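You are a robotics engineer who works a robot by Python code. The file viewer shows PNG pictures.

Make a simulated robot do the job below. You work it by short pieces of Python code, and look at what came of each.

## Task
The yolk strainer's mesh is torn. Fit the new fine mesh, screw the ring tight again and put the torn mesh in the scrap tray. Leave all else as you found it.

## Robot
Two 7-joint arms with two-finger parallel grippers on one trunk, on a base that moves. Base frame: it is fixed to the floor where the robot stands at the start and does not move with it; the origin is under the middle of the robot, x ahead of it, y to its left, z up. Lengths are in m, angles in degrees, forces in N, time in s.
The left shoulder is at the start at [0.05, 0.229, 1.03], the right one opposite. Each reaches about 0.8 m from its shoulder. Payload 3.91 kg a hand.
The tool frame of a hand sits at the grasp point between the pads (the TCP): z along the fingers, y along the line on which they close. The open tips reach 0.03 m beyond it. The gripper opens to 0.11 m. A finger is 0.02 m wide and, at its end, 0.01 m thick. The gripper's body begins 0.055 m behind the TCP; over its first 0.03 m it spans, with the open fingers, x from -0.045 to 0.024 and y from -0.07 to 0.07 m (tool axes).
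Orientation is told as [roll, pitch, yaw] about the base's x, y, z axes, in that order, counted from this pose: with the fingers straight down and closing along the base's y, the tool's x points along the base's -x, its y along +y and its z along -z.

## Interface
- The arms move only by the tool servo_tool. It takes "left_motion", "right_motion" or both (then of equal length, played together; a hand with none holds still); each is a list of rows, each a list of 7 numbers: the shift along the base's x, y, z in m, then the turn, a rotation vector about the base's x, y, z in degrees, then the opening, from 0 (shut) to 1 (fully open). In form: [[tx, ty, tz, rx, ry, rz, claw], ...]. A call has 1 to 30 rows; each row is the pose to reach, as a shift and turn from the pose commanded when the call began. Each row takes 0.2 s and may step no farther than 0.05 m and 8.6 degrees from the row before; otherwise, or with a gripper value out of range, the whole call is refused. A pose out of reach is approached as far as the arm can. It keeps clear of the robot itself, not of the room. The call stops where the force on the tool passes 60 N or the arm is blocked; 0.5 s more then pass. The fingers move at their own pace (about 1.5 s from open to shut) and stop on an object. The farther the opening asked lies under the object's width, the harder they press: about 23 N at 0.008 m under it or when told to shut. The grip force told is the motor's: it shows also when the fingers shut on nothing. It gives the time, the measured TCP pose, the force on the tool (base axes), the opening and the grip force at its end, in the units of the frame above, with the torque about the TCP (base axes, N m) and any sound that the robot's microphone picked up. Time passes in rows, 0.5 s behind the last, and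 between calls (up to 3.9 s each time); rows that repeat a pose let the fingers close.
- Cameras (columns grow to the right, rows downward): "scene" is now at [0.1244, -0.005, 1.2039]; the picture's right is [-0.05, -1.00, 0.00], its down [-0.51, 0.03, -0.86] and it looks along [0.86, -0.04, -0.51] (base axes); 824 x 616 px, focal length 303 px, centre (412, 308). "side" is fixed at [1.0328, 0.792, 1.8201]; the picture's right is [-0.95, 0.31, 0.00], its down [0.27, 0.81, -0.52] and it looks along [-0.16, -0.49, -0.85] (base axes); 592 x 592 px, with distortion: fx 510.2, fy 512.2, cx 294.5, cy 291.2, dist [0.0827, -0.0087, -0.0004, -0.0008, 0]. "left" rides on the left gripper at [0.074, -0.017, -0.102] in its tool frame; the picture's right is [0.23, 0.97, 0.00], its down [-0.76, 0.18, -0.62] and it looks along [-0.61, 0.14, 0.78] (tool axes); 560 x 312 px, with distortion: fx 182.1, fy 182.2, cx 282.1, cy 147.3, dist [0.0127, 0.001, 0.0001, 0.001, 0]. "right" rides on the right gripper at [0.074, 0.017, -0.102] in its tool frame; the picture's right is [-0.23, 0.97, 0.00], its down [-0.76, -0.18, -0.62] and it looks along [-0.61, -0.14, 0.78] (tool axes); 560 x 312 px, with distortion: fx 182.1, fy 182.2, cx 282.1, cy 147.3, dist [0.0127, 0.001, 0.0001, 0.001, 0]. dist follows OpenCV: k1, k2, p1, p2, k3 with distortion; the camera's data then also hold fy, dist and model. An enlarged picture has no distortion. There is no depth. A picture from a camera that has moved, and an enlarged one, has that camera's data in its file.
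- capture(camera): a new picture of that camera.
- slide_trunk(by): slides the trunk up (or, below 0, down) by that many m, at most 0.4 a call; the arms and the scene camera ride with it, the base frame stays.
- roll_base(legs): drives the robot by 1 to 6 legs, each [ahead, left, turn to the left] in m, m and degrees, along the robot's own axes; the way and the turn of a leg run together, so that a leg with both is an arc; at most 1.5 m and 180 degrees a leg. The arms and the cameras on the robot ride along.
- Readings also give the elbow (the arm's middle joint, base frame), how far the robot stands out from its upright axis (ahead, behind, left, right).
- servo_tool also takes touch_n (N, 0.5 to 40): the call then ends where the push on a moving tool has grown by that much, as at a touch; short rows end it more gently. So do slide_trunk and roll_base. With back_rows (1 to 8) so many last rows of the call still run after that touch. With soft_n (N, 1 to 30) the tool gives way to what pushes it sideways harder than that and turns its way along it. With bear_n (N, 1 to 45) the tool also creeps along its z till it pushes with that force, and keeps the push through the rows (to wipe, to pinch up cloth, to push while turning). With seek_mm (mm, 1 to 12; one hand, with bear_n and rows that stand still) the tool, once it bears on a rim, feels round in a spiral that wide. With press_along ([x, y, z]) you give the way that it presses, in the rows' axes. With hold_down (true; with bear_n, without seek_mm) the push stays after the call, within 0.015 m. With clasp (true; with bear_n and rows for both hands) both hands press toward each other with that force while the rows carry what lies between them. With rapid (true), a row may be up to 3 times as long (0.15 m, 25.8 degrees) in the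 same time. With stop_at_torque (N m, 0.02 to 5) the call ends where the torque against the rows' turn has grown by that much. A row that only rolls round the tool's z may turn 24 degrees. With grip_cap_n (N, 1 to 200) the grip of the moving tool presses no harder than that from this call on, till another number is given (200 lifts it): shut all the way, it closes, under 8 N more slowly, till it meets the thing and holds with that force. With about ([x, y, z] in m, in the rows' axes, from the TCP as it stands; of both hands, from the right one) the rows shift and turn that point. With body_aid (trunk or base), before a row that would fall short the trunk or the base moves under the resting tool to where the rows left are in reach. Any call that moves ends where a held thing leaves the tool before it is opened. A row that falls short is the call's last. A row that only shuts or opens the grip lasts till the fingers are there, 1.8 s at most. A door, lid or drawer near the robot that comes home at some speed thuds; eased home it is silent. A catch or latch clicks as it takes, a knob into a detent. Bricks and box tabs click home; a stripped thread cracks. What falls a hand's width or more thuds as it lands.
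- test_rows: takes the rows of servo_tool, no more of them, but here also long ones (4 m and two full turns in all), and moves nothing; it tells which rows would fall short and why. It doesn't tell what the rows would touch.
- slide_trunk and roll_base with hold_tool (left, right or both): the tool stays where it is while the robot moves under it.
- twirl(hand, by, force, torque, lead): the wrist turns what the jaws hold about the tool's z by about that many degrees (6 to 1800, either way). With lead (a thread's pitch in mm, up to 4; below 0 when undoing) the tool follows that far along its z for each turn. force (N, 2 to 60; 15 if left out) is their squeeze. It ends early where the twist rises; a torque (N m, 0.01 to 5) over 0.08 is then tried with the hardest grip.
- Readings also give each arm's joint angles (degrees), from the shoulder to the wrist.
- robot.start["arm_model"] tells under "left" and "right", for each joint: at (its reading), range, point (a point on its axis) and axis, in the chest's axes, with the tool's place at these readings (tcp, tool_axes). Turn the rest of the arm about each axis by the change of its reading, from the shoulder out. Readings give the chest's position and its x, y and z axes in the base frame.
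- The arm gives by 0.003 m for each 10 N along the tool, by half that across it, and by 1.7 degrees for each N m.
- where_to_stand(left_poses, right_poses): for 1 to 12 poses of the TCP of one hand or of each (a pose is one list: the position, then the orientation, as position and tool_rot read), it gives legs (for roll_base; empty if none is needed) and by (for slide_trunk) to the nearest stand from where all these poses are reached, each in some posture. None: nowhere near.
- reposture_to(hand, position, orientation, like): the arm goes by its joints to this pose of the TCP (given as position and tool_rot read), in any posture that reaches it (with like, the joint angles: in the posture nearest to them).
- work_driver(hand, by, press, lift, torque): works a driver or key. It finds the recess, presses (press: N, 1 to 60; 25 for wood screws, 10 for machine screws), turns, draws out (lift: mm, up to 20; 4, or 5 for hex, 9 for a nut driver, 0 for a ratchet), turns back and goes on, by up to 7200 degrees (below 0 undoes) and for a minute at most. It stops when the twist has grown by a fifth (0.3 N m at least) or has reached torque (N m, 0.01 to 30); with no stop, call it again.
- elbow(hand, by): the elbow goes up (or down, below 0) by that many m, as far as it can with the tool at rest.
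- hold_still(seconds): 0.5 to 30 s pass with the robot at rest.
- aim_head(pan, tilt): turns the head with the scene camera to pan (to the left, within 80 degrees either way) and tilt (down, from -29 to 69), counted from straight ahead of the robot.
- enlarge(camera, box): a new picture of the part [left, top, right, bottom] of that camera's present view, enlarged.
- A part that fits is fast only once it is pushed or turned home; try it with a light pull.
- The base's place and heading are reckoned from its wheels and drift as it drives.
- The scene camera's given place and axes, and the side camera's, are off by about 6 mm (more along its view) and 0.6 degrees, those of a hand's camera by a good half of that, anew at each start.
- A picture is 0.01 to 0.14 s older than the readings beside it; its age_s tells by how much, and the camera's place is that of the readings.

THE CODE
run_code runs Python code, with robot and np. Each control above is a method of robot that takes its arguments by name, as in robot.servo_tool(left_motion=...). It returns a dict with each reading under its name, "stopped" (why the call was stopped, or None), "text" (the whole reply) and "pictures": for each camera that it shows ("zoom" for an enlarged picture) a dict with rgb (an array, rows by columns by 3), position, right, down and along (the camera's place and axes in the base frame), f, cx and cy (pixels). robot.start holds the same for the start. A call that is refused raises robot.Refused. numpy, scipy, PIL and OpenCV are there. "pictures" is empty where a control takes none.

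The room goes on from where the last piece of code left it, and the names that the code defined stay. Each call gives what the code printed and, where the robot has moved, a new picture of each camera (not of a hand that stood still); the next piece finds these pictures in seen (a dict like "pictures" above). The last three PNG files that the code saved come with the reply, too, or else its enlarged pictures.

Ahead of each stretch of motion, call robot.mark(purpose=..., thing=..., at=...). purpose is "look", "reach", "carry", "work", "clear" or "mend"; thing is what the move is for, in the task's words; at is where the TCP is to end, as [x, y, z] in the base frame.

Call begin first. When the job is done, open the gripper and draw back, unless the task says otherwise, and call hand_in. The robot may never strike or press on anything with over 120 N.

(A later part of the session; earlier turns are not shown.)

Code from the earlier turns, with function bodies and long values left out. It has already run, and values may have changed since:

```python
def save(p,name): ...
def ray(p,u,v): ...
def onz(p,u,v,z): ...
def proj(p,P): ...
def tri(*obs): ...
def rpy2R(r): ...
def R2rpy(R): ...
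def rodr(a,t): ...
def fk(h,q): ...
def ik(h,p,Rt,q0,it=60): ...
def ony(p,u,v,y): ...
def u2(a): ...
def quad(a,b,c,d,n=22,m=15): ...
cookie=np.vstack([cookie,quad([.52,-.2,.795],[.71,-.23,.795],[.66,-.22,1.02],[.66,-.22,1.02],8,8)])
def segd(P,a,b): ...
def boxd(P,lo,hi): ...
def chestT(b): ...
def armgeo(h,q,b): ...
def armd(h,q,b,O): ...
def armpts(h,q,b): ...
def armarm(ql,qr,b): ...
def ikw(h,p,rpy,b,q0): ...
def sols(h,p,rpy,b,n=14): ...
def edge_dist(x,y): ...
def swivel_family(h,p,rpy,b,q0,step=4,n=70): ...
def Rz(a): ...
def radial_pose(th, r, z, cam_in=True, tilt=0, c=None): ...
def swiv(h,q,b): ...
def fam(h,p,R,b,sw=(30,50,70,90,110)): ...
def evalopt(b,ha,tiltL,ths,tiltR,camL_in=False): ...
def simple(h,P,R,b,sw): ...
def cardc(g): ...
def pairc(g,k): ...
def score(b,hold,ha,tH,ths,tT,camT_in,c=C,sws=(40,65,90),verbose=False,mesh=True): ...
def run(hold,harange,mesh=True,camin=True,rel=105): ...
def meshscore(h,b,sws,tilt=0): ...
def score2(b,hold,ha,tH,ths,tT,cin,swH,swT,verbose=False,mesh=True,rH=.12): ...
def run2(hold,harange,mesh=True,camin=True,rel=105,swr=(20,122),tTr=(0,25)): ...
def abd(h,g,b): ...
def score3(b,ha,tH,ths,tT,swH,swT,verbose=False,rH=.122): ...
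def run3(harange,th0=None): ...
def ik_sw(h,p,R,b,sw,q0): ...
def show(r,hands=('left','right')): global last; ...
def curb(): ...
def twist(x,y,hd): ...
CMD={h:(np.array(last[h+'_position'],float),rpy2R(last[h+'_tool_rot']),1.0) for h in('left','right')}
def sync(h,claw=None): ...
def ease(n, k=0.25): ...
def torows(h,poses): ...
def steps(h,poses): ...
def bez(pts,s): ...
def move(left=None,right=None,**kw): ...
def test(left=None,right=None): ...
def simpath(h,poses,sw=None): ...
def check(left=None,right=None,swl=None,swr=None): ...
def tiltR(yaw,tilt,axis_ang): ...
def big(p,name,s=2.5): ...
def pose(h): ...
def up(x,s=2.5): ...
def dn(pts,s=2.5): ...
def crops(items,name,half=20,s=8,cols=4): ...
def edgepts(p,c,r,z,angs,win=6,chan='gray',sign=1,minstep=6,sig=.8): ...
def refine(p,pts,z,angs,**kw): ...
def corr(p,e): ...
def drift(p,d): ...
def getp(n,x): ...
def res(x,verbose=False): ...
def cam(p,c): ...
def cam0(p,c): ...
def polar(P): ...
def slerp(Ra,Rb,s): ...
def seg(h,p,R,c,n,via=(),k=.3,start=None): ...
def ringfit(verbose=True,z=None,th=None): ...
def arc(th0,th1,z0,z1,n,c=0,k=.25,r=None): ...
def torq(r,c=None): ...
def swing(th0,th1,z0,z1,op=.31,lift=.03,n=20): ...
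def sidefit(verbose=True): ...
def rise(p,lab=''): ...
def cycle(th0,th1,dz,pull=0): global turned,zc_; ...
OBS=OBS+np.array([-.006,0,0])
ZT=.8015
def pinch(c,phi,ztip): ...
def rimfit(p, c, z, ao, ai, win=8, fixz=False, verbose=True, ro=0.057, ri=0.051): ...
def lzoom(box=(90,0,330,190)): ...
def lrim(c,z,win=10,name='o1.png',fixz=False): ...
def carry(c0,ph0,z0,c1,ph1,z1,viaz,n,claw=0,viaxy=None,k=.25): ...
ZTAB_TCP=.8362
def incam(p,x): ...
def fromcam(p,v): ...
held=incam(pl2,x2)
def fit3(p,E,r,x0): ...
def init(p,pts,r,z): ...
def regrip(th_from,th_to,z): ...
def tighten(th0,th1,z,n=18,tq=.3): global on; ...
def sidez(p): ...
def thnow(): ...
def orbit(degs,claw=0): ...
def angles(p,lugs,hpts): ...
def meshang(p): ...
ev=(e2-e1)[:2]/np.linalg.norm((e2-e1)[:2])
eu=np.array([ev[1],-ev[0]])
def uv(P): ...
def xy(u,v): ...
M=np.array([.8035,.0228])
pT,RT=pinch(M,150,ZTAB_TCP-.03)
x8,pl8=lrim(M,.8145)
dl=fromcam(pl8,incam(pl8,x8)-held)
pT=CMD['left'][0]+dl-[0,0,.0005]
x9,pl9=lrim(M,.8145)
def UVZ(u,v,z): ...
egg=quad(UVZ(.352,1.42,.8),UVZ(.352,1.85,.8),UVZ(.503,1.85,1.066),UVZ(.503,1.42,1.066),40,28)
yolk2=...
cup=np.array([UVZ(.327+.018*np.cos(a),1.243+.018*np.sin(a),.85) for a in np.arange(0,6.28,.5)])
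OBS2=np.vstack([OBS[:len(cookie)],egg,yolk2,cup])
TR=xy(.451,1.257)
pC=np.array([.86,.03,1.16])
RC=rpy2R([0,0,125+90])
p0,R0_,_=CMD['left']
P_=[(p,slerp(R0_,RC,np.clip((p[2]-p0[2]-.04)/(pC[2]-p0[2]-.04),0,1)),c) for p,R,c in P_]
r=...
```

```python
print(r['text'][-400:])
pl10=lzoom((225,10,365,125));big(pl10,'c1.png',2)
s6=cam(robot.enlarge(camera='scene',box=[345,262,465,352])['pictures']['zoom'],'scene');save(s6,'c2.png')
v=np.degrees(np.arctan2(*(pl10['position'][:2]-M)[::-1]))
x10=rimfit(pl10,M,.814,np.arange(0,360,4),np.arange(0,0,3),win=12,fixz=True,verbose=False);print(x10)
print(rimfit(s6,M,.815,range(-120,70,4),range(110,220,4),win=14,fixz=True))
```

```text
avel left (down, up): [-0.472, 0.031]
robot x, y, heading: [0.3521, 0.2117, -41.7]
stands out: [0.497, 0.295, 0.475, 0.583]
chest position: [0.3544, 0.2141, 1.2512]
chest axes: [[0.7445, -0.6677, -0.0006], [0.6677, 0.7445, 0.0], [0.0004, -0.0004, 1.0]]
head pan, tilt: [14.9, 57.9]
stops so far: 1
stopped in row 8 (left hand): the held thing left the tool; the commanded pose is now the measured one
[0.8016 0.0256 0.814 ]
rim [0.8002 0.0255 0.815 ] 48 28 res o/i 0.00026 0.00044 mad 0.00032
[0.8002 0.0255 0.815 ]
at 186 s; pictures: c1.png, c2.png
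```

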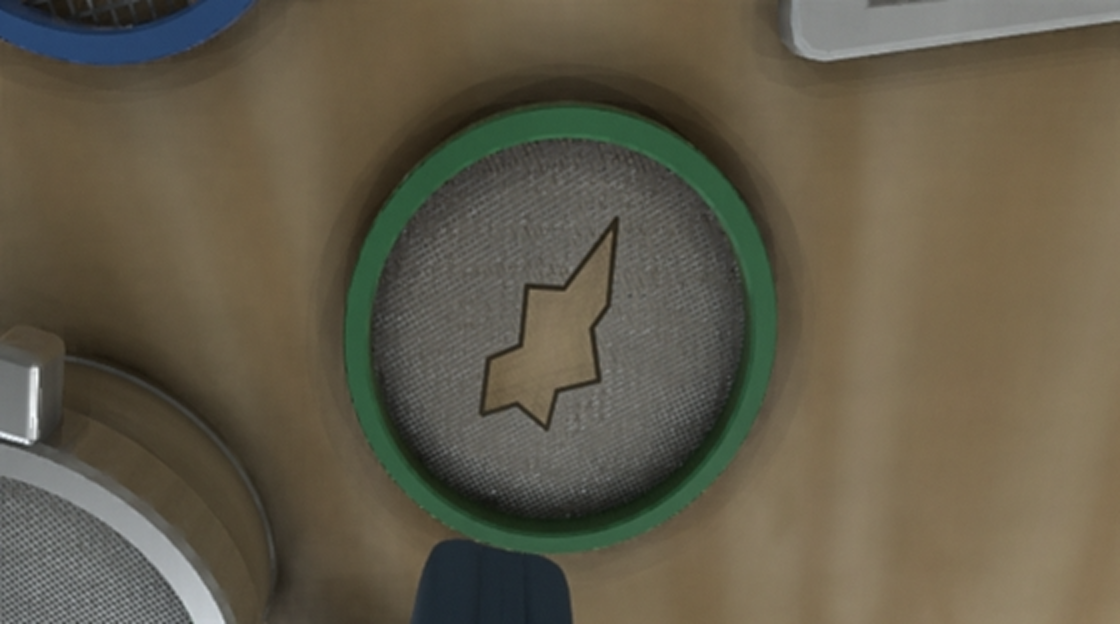

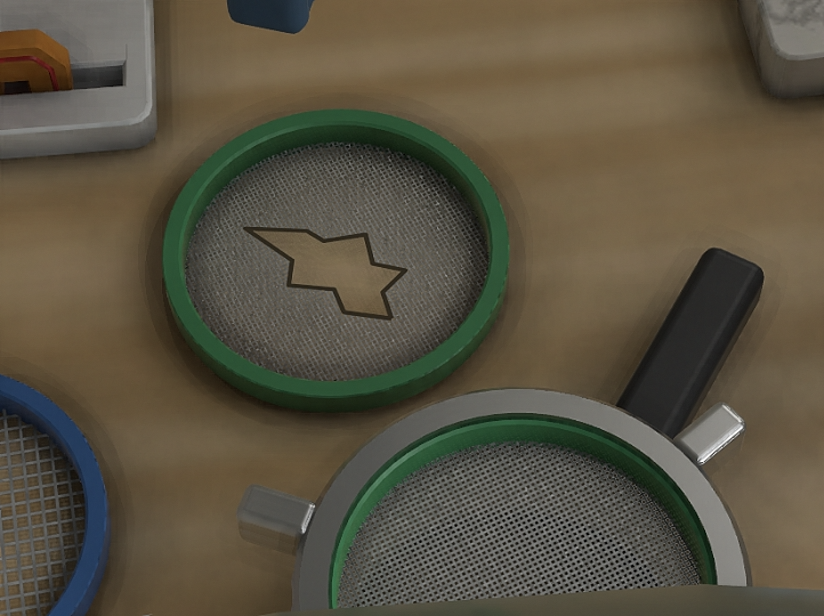

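```python
M=np.array([.801,.0255]);sync('left',0)
pT,RT=pinch(M,155,ZTAB_TCP-.03);pTh=pT+[0,0,.02]
P_=seg('left',pTh,RT,.21,10,via=[pTh+[0,0,.05]]);P_=[(p,R,min(.21,.06*(i+1))) for i,(p,R,c) in enumerate(P_)]
check(P_,None,106)
robot.mark(purpose='mend',thing='torn mesh',at=pT.tolist())
r=move(P_)
x8,pl8=lrim(M,.8145);dl=fromcam(pl8,incam(pl8,x8)-held);print('shift',dl)
```

```text
L steps [0.022 2.257] card [0.11 0.11 0.08 0.06 0.04] err 0.0 [  81.   33. -117.  101.   75.  -60.    0.]
arms [0.295 0.285 0.278 0.278 0.28 ]
t 188.2 stopped: None | base [0.352, 0.2118, -41.7] chest [0.3539, 0.2146, 1.2498]
  left [0.752, 0.0472, 0.8559] [0.1, -0.1, -115.1] F [1.5, 1.0, -0.4] T [0.03, 0.0, 0.02] gap 0.0233 0.0 q [85.5, 30.6, -123.9, 100.3, 77.8, -55.4, 1.5] sw 113
  right [0.4109, -0.2155, 1.0201] [0.0, -0.1, -159.9] F [0.0, 0.7, 0.3] T [0.02, 0.02, 0.02] gap 0.065 0.1 q [81.3, 74.3, -89.6, 131.2, -97.1, 85.7, -4.9] sw 91
  >> left joints allow a turn about the tool's z of: [170.0, -180.0] | stops so far: 1
rim [0.8024 0.0257 0.8134] 53 37 res o/i 0.0 -1e-05 mad 9e-05
in tool [0.002  0.0547 0.0426]
shift [ 0.0004 -0.0009 -0.0186]
at 188 s; pictures: scene, left, side, o1.png
```

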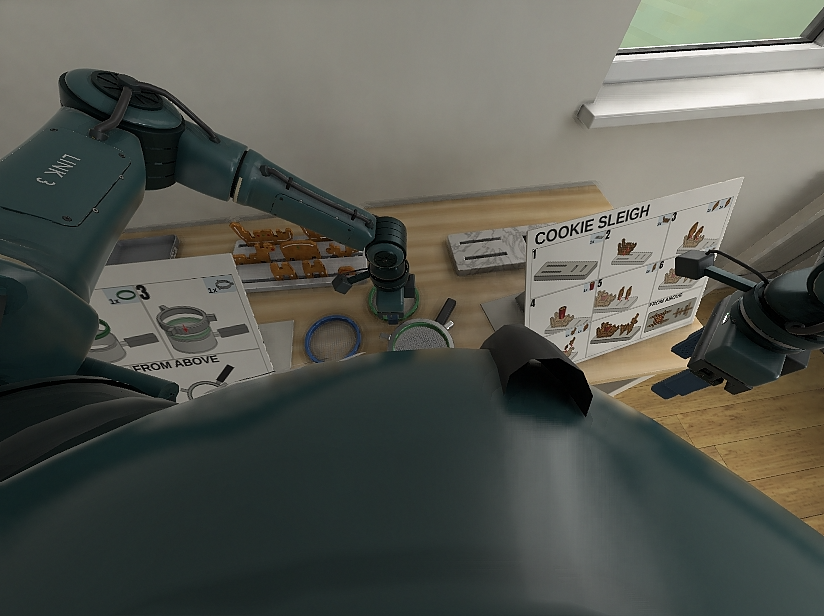

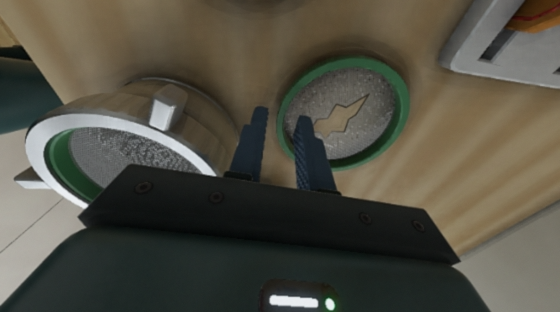

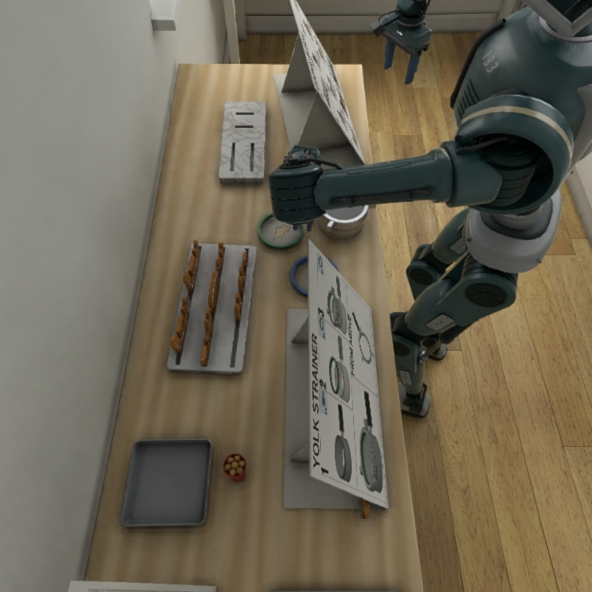

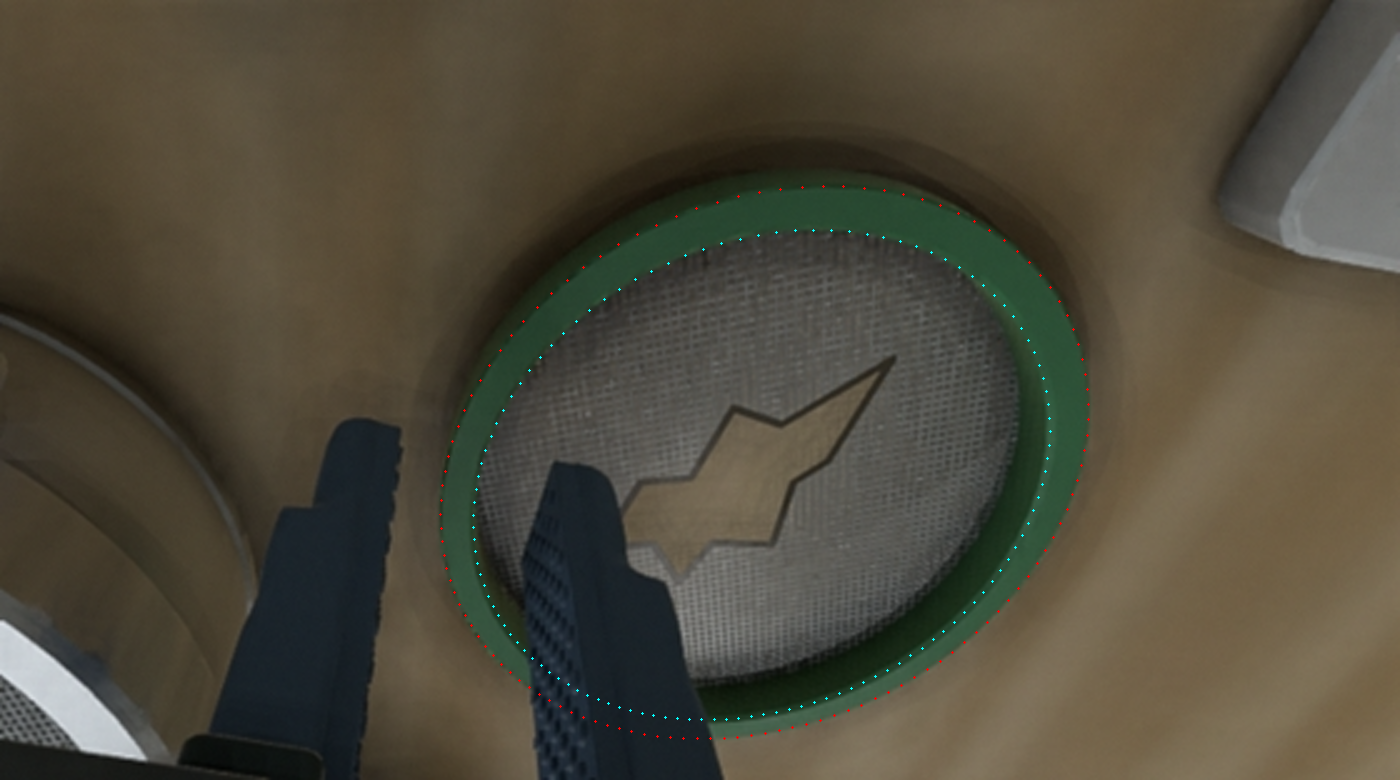

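```python
p0=CMD['left'][0];pT=p0+dl
rows=[(np.r_[pT[:2],z],RT,.19) for z in (p0[2]-.004,p0[2]-.009,p0[2]-.014,pT[2],pT[2]-.0015,pT[2]-.003,pT[2]-.0045,pT[2]-.006,pT[2]-.0075)]
r=move(rows,touch_n=2.5)
x9,pl9=lrim(M,.8145);print(fromcam(pl9,incam(pl9,x9)-held),pT)
```

```text
t 190.2 stopped: stopped in row 7 (left hand): the force on the tool changed by as much as was asked; the commanded pose now lies on the row's line, as far along as the tool got | base [0.352, 0.2118, -41.7] chest [0.3539, 0.2148, 1.2499]
  left [0.7519, 0.0482, 0.8335] [0.1, -0.1, -115.1] F [-0.3, -0.1, 0.7] T [0.0, -0.02, -0.02] gap 0.021 0.0 q [82.6, 29.5, -124.2, 97.3, 76.4, -53.7, 1.1] sw 113
  right [0.4109, -0.2153, 1.02] [0.0, -0.1, -159.9] F [0.1, -0.4, 0.3] T [-0.02, 0.01, 0.0] gap 0.065 0.2 q [81.2, 74.3, -89.6, 131.2, -97.1, 85.7, -4.9] sw 91
  >> left joints allow a turn about the tool's z of: [170.0, -180.0] | stops so far: 1 | stopped in row 7 (left hand): the force on the tool changed by as much as was asked; the commanded pose now lies on the row's line, as far along as the tool got
rim [0.801  0.0251 0.8139] 40 37 res o/i 1e-05 -1e-05 mad 6e-05
in tool [-0.      0.0542  0.0197]
[-0.0005 -0.0005  0.0025] [0.7526 0.0474 0.8376]
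at 190 s; pictures: scene, left, side, o1.png
```

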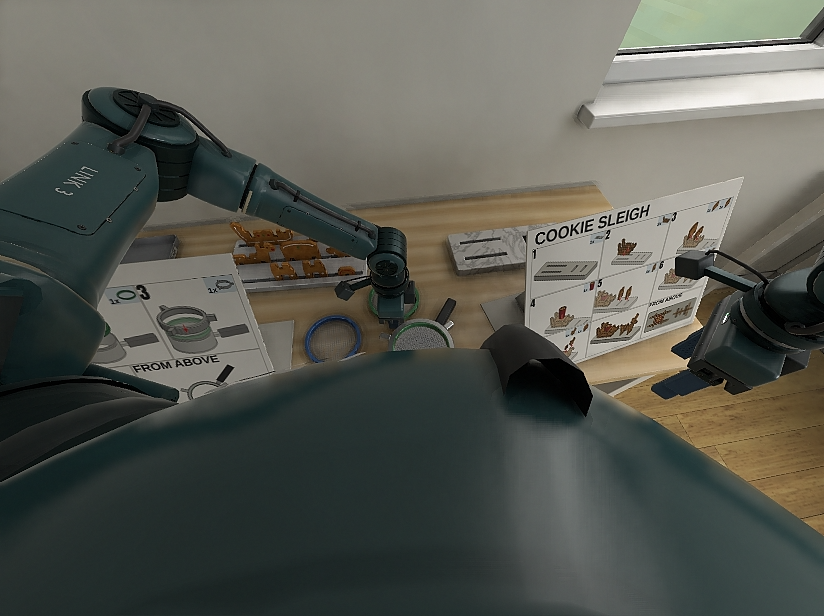

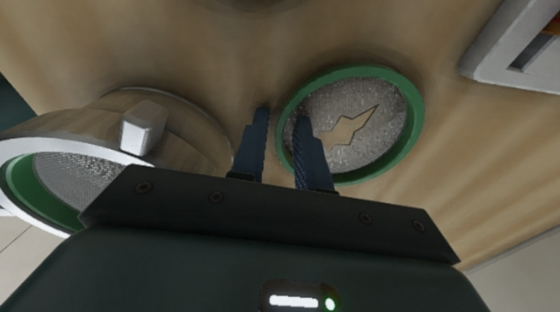

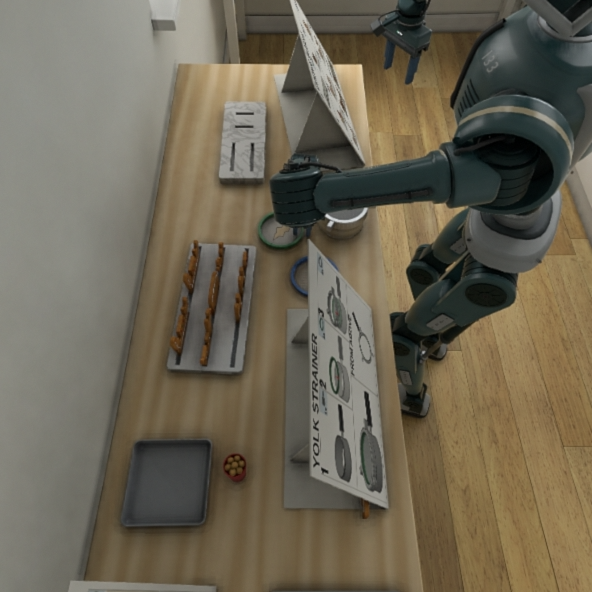

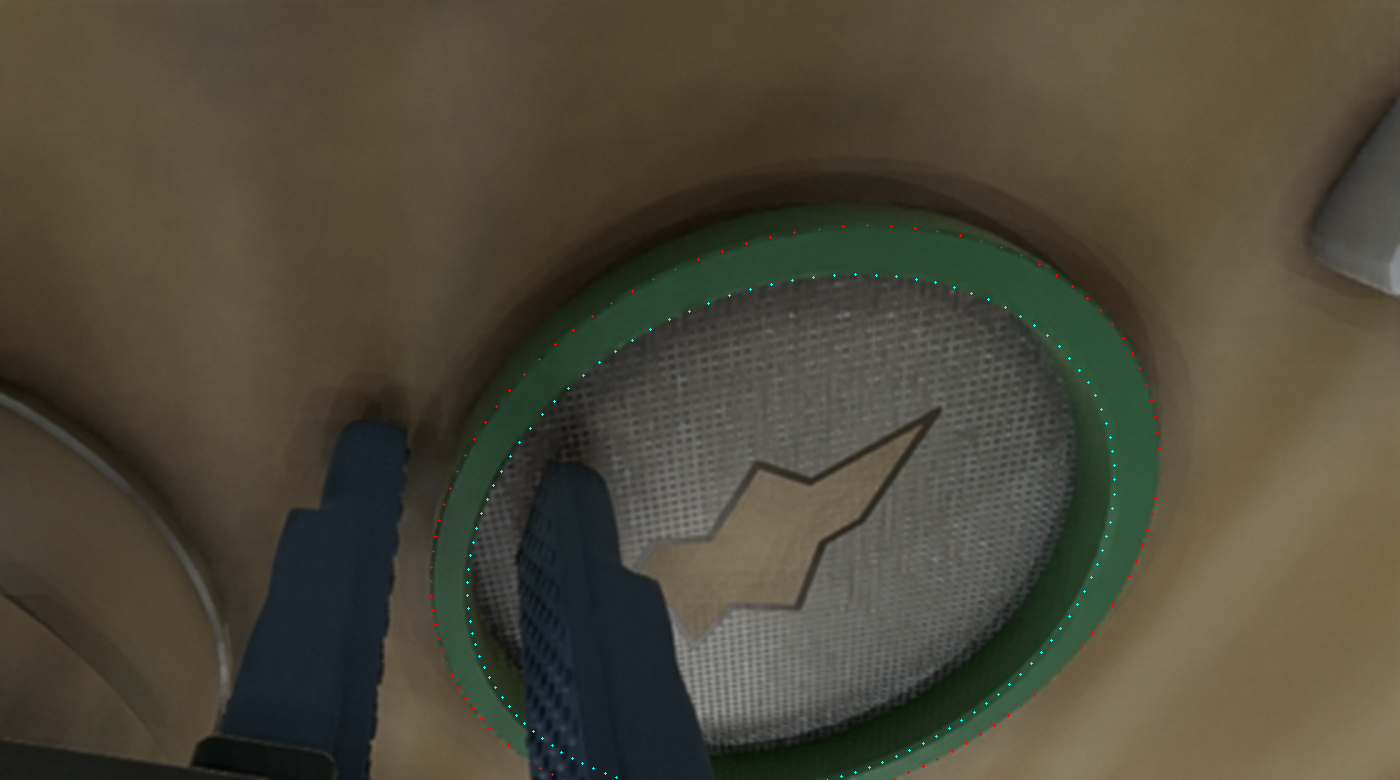

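```python
p0,R0_,_=CMD['left'];p1=p0+[0,0,.0005]
r=move([(p1,R0_,.19),(p1,R0_,0)]+[(p1+[0,0,d],R0_,0) for d in(.001,.004,.009,.016,.023,.028,.03)])
x11,pl11=lrim(M,.844);held2=incam(pl11,x11);print(fromcam(pl11,held2-held))
```

```text
t 192.5 stopped: None | base [0.352, 0.2118, -41.7] chest [0.3539, 0.2148, 1.2499]
  left [0.7526, 0.0484, 0.8654] [0.1, -0.1, -115.1] F [0.0, -0.2, -0.1] T [-0.03, 0.03, 0.0] gap 0.0071 23.1 q [86.1, 31.5, -122.7, 101.4, 78.2, -56.8, 1.2] sw 112
  right [0.4109, -0.2154, 1.0201] [0.0, -0.1, -159.9] F [0.3, 0.1, -0.1] T [0.0, -0.01, 0.0] gap 0.065 0.1 q [81.2, 74.3, -89.6, 131.2, -97.1, 85.6, -4.9] sw 91
  >> left joints allow a turn about the tool's z of: [170.0, -180.0] | stops so far: 1
rim [0.8006 0.026  0.8443] 38 34 res o/i 0.0 -0.0 mad 7e-05
in tool [0.0001 0.0529 0.0212]
[-0.0003 -0.      0.0026]
at 193 s; pictures: scene, left, side, o1.png
```

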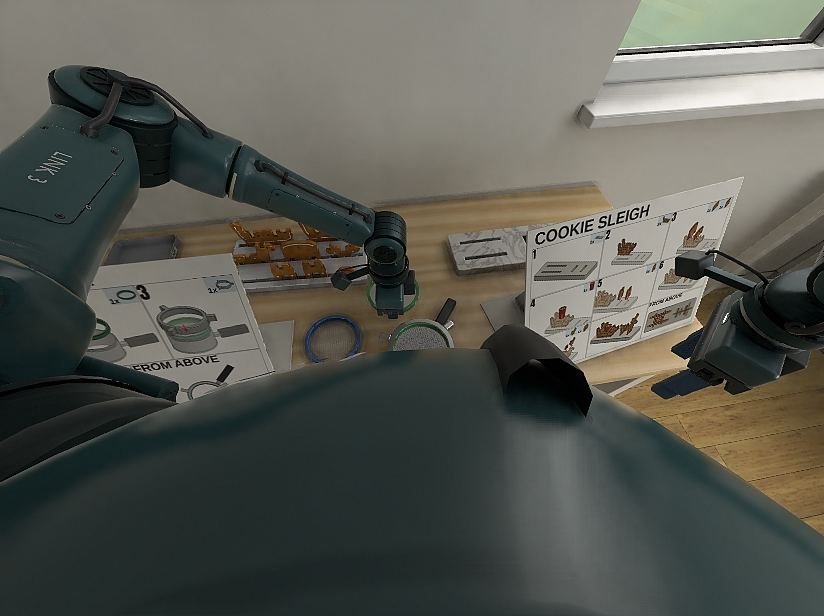

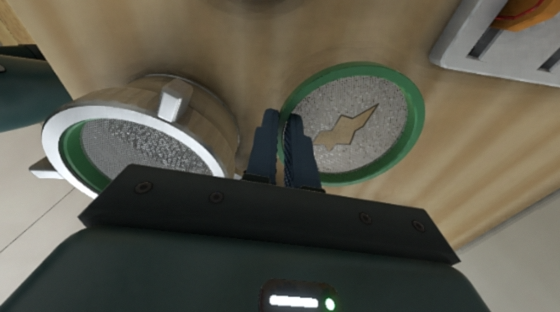

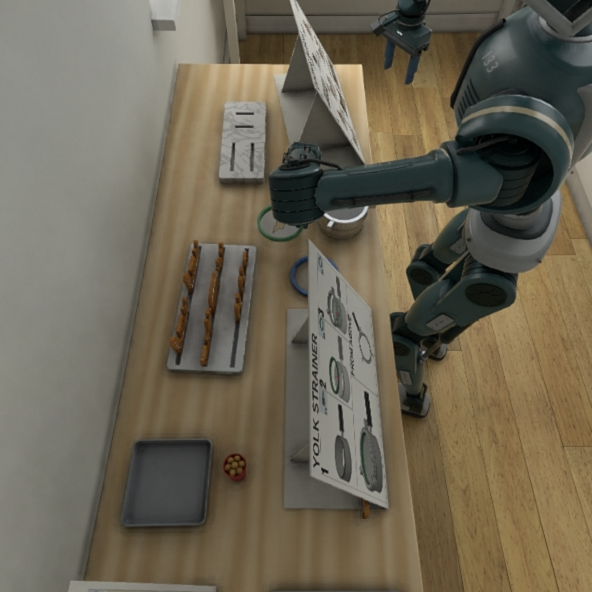

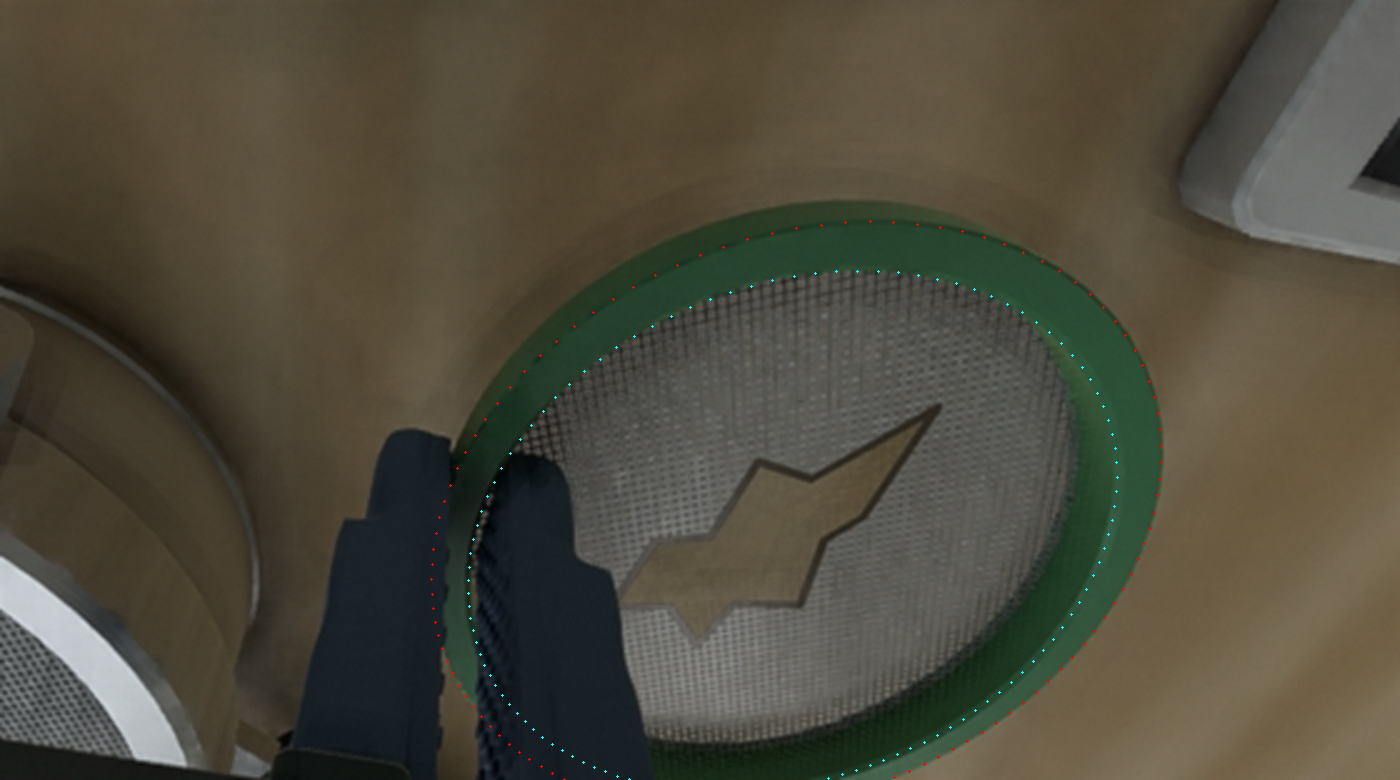

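```python
pC=np.array([.85,0.0,1.155])
p0,R0_,_=CMD['left']
P_=seg('left',pC,RC,0,22,via=[p0+[0,0,.08],pC-[.03,0,.08]],k=.35)
P_=[(p,slerp(R0_,RC,s),c) for (p,R,c),s in zip(P_,ease(22,.35))]
check(P_,None,108)
robot.mark(purpose='carry',thing='torn mesh',at=[1.144,.578,.84])
r=move(P_)
P,R=pose('left');x12,pl12=lrim(P+R@[0,.054,.021],P[2]-.021);print(fromcam(pl12,incam(pl12,x12)-held2))
```

```text
L steps [0.024 2.091] card [0.06 0.06 0.07 0.09 0.12 0.14 0.17 0.19 0.2  0.2  0.21] err 0.0 [ 115.   33. -110.   85.  111.  -86.  -55.]
arms [0.279 0.277 0.275 0.274 0.279 0.286 0.297 0.309 0.323 0.328 0.328]
t 197.2 stopped: None | base [0.352, 0.2118, -41.7] chest [0.3539, 0.2148, 1.2493]
  left [0.8523, 0.0007, 1.1568] [0.0, 0.1, -145.0] F [-0.2, 0.3, -0.3] T [0.01, -0.03, -0.04] gap 0.0071 23.3 q [112.5, 33.6, -106.3, 85.1, 108.7, -88.4, -54.4] sw 105
  right [0.411, -0.2154, 1.0202] [0.0, -0.1, -159.9] F [0.3, -0.2, 0.5] T [0.0, -0.04, 0.0] gap 0.065 0.1 q [81.3, 74.3, -89.5, 131.2, -97.0, 85.7, -4.9] sw 91
  >> left joints allow a turn about the tool's z of: [120.0, -240.0] | stops so far: 1
rim [ 0.882  -0.0422  1.1347] 38 37 res o/i 6e-05 -2e-05 mad 0.0001
in tool [-0.0004  0.0522  0.0221]
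[ 0.0001 -0.0003 -0.0004]
at 197 s; pictures: scene, left, side, o1.png
```

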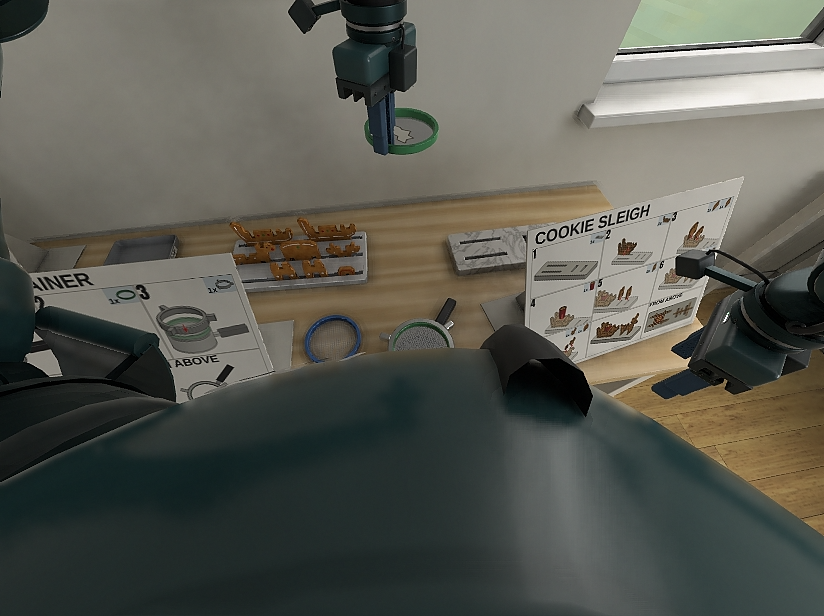

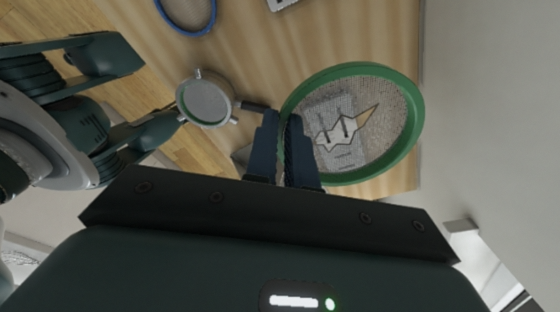

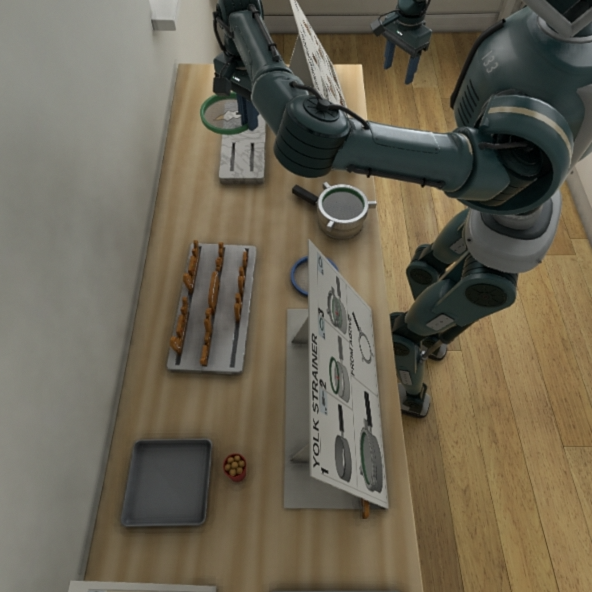

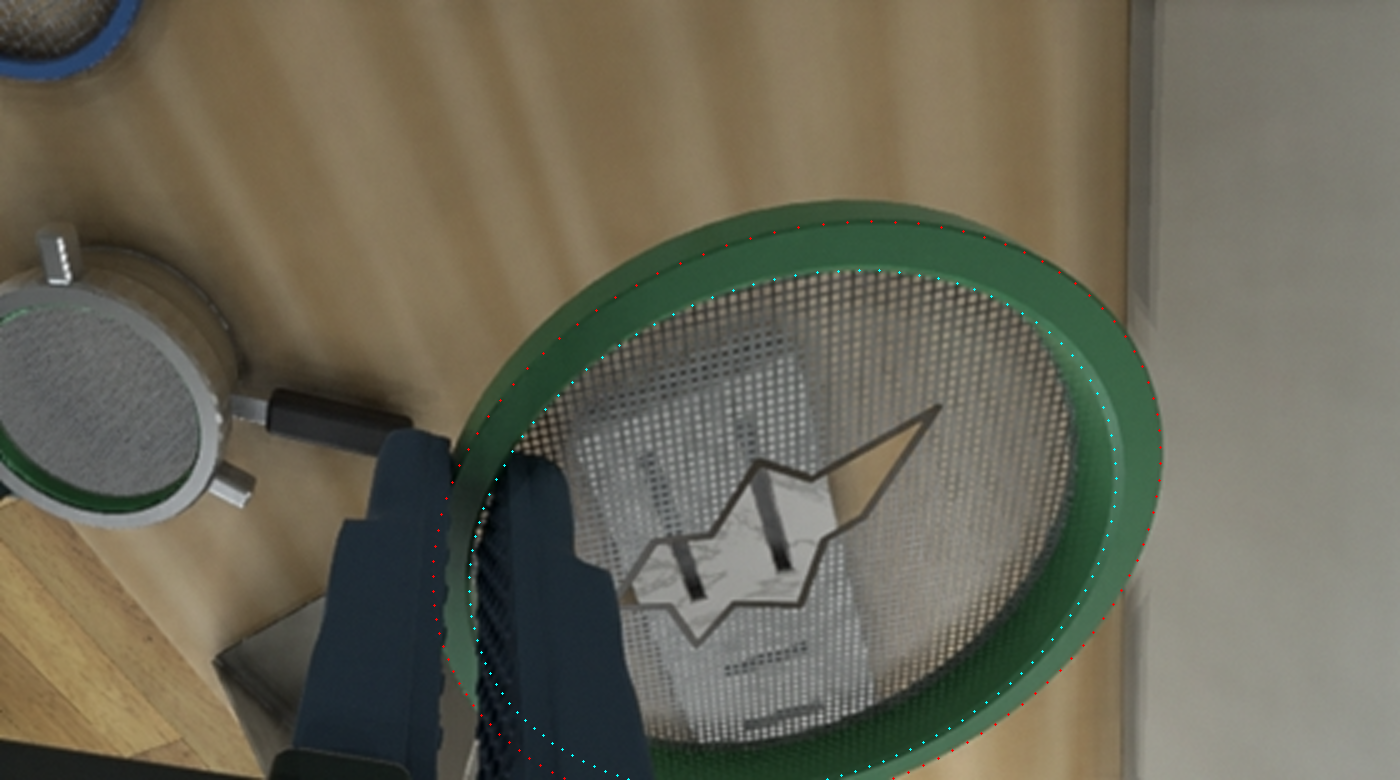

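```python
bb=curb()
r=robot.roll_base(legs=[[-.245,.02,0],[0,.498,0]]);show(r);print(uv(r['chest position']),uv(r['left_position']))
```

```text
t 203.4 stopped: None | base [0.5013, 0.756, -42.5] chest [0.5035, 0.7559, 1.25]
  left [0.9989, 0.5373, 1.1552] [0.1, 0.1, -145.3] F [-0.9, 0.2, -0.3] T [0.0, 0.0, 0.02] gap 0.0071 22.7 q [112.4, 33.6, -106.3, 85.1, 108.6, -88.4, -54.3] sw 105
  right [0.5574, 0.3248, 1.0199] [0.0, -0.2, -160.4] F [0.0, 0.5, -0.3] T [0.0, -0.02, -0.03] gap 0.065 0.1 q [81.3, 74.3, -89.6, 131.2, -97.0, 85.7, -4.9] sw 91
[-0.256  1.263  1.25 ] [0.283 1.207 1.155]
at 203 s; pictures: scene, right, left, side
```

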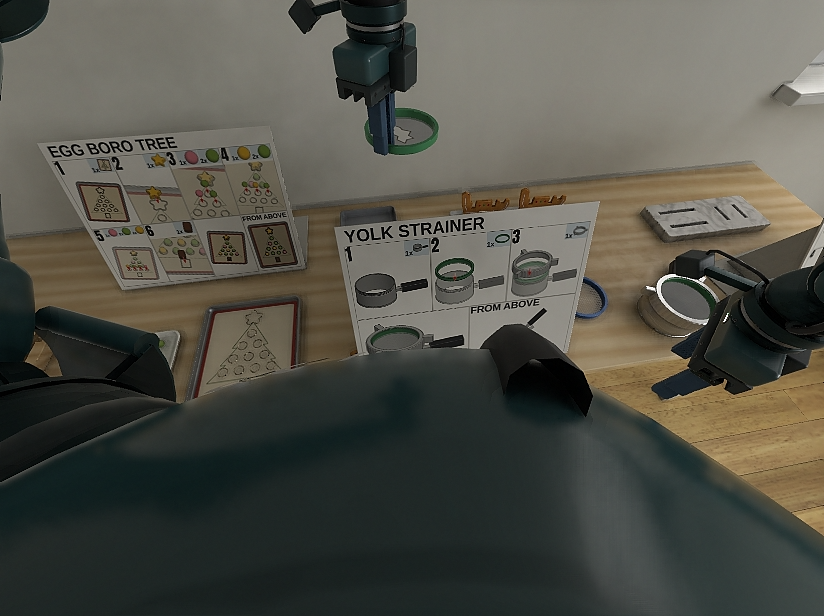

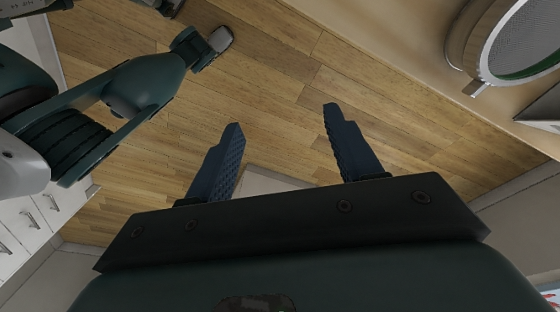

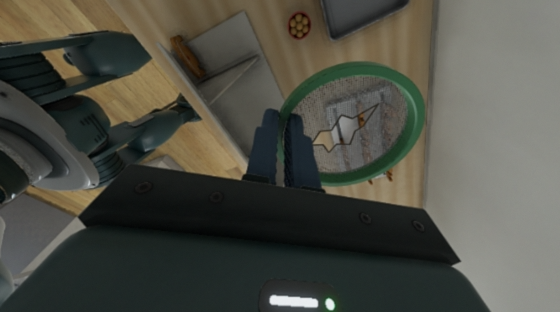

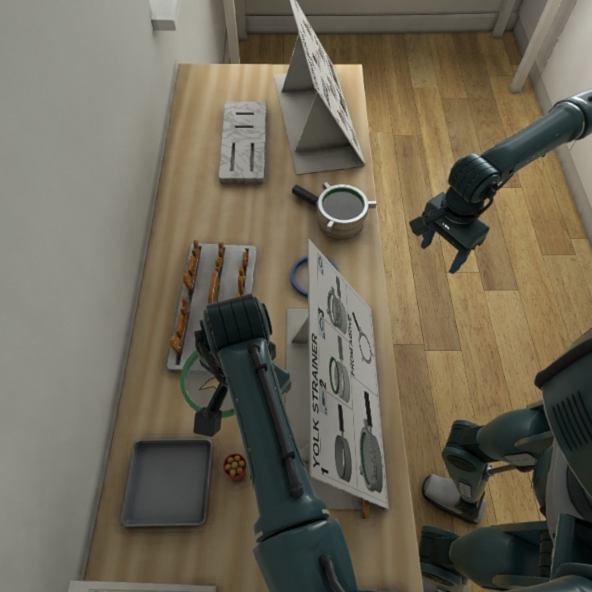

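```python
s7=cam(robot.enlarge(camera='scene',box=[240,115,420,290])['pictures']['zoom'],'scene');save(s7,'c1.png')
l7=lzoom((225,0,430,75));big(l7,'c2.png',2)
s8=cam(robot.enlarge(camera='scene',box=[325,190,615,365])['pictures']['zoom'],'scene');save(s8,'c3.png')
```

```text
at 203 s; pictures: c1.png, c2.png, c3.png
```

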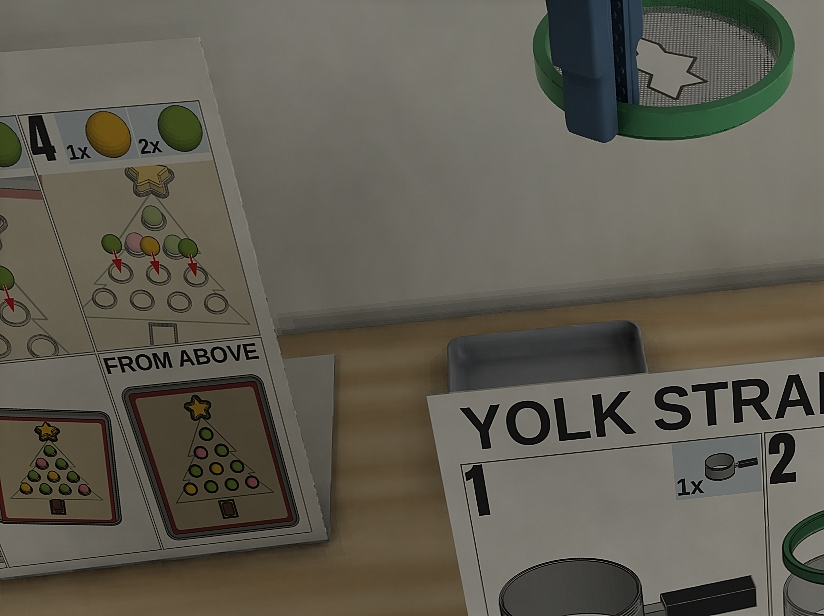

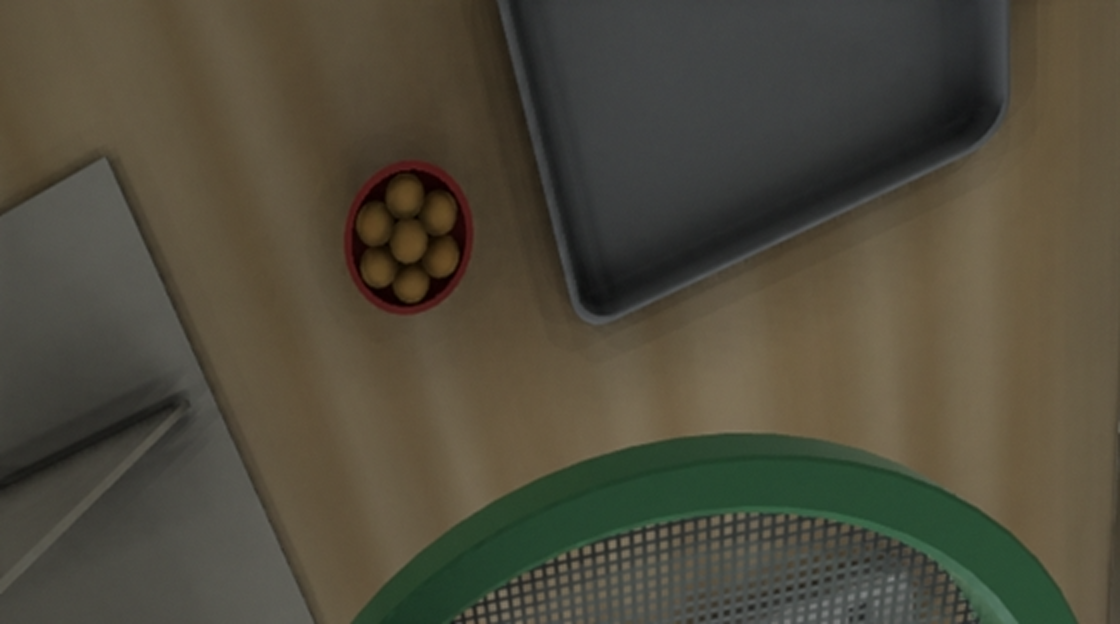

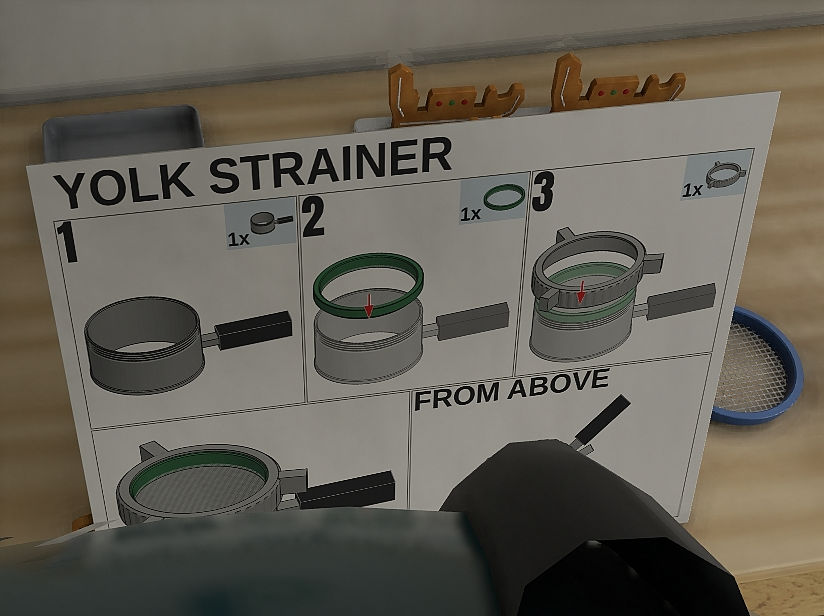

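```python
print('yolk base corner',uv(onz(l7,53,79,ZT+.002)),'was .236 1.303')
print('cup',uv(onz(l7,204.5,118.5,ZT+.04)))
for z in(.018,.025): print('tray right edge',[uv(onz(l7,u/2,v/2,ZT+z)) for u,v in((620,317),(970,153))],'near edge',[uv(onz(l7,u/2,v/2,ZT+z)) for u,v in((570,300),(498,0))],'far',[uv(onz(l7,u/2,v/2,ZT+z)) for u,v in((1009,100),(1008,0))])
print('tray far corners',uv(onz(s7,447,337,ZT+.02)),uv(onz(s7,640,320,ZT+.02)))
print('egg br',uv(onz(s7,329,540,ZT+.002)),'tr',uv(onz(s7,200,38,1.066)),'yolk tl',uv(onz(s7,427,396,1.066)),'tr',uv(onz(s8,780,91,1.066)))
print('tray corner tri',tri((s7,638,321),(l7,1003/2,130/2)))
```

```text
yolk base corner [0.239 1.296 0.804] was .236 1.303
cup [0.328 1.232 0.842]
tray right edge [array([0.392, 1.174, 0.82 ]), array([0.514, 1.173, 0.82 ])] near edge [array([0.377, 1.187, 0.82 ]), array([0.378, 1.278, 0.82 ])] far [array([0.527, 1.183, 0.819]), array([0.527, 1.21 , 0.82 ])]
tray right edge [array([0.391, 1.175, 0.826]), array([0.511, 1.174, 0.826])] near edge [array([0.376, 1.188, 0.826]), array([0.377, 1.278, 0.826])] far [array([0.523, 1.184, 0.826]), array([0.524, 1.211, 0.826])]
tray far corners [0.53  1.323 0.822] [0.525 1.173 0.822]
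egg br [0.354 1.415 0.804] tr [0.502 1.414 1.066] yolk tl [0.194 1.297 1.066] tr [0.187 0.879 1.066]
tray corner tri (array([1.2186, 0.4335, 0.8221]), [0.00043158783511617493, 0.0004315878351162861])
at 203 s; pictures: none, as the robot has not moved
```

```python
OBS=OBS2+np.r_[-.006*ev,0];sync('left',0);sync('right')
TR=xy(.453,1.247);PT_=124.5
pD,RD=pinch(TR,PT_,.8335-.03+.003);pDh=pD+[0,0,.03]
p0,R0_,_=CMD['left']
P_=seg('left',pDh,RD,0,24,via=[p0+np.r_[eu*.09+ev*.02,-.01],pDh+np.r_[-.012*ev,.2],pDh+np.r_[-.006*ev,.07]],k=.3)
print([uv(p) for p,R,c in P_[::3]])
b=curb()
for sw in (90,105):
    Q=simpath('left',P_,sw);print(sw,[(min(d,key=d.get),round(min(d.values()),3)) for d in [armd('left',q,b,OBS) for q,e in Q[::2]]],Q[-1][0].round(),max(e for q,e in Q))
test(P_+[(pD-[0,0,.005],RD,0)])
```

```text
[array([0.284, 1.207, 1.155]), array([0.305, 1.212, 1.151]), array([0.343, 1.226, 1.131]), array([0.378, 1.245, 1.086]), array([0.398, 1.261, 1.025]), array([0.408, 1.272, 0.957]), array([0.41 , 1.277, 0.899]), array([0.41 , 1.28 , 0.871])]
90 [('body', 0.144), ('body', 0.143), ('body', 0.14), ('body', 0.134), ('body', 0.125), ('body', 0.118), ('cam', 0.09), ('cam', 0.062), ('cam', 0.042), ('cam', 0.031), ('cam', 0.027), ('cam', 0.026)] [ 70.  26. -88.  41.  83. -72. -88.] 1.111495177040203e-09
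105 [('body', 0.144), ('body', 0.143), ('body', 0.14), ('body', 0.134), ('body', 0.125), ('body', 0.118), ('cam', 0.09), ('cam', 0.062), ('cam', 0.042), ('cam', 0.031), ('cam', 0.027), ('cam', 0.026)] [  75.   26. -104.   41.   97.  -67.  -88.] 2.5966658172723333e-09
every row is in reach
at 203 s; pictures: scene, side
```

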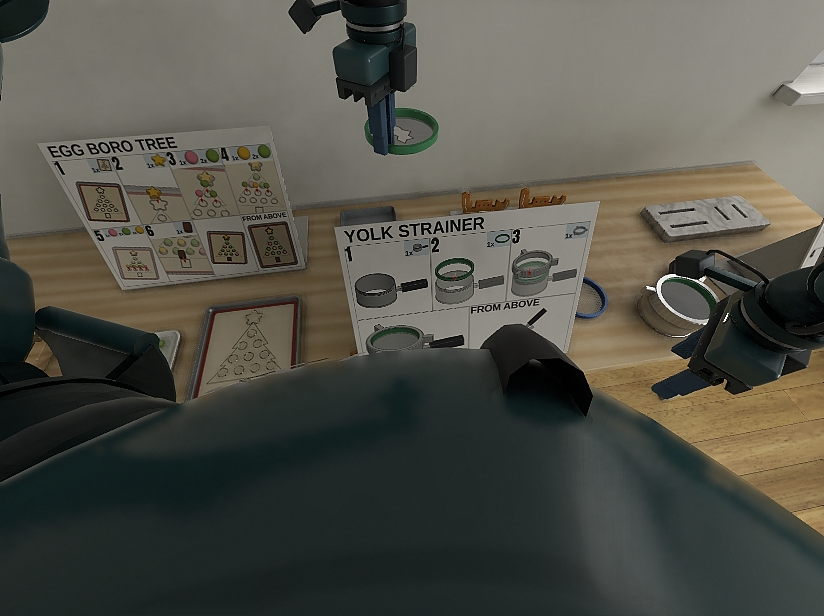

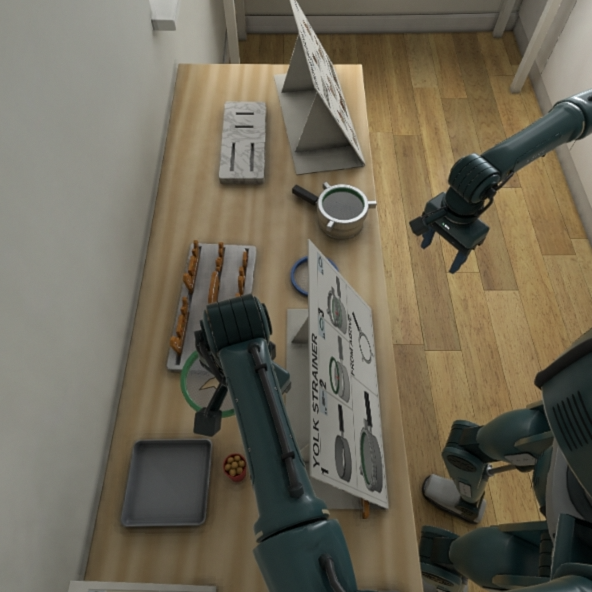

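```python
P,R=pose('left');cc=P+R@[.08,-.017,-.108];Dn=cam(seen['side'],'side');print('camera in side picture',proj(Dn,cc+np.r_[.006*ev,0]),'radius px',.035*510/np.linalg.norm(cc-Dn['position']))
print(armd('left',Q[-1][0],b,OBS))
robot.mark(purpose='carry',thing='torn mesh',at=pD.tolist())
r=move(P_)
l8=lzoom((190,0,490,200));big(l8,'c1.png',2.3)
```

```text
camera in side picture [[205.9461 420.0054]] radius px 29.935141684998573
{'upper': 0.11478550357439576, 'fore': 0.07232887965374649, 'wrist': 0.08777427077810863, 'body': 0.074816917119252, 'cam': 0.02582395521181132}
t 208.5 stopped: None | base [0.5013, 0.756, -42.5] chest [0.5038, 0.7565, 1.2549]
  left [1.1424, 0.5673, 0.8669] [0.1, 0.2, -145.4] F [-0.4, -0.8, -1.2] T [0.0, 0.01, -0.01] gap 0.0071 22.8 q [76.2, 24.8, -108.1, 39.7, 100.5, -65.2, -88.3] sw 109
  right [0.5571, 0.3245, 1.0198] [0.0, -0.1, -160.4] F [0.7, -0.2, 0.0] T [-0.02, -0.02, -0.01] gap 0.065 0.2 q [80.9, 74.2, -89.9, 131.1, -97.6, 85.2, -4.8] sw 92
  >> left joints allow a turn about the tool's z of: [80.0, -260.0] | stops so far: 1
at 209 s; pictures: scene, left, side, c1.png
```

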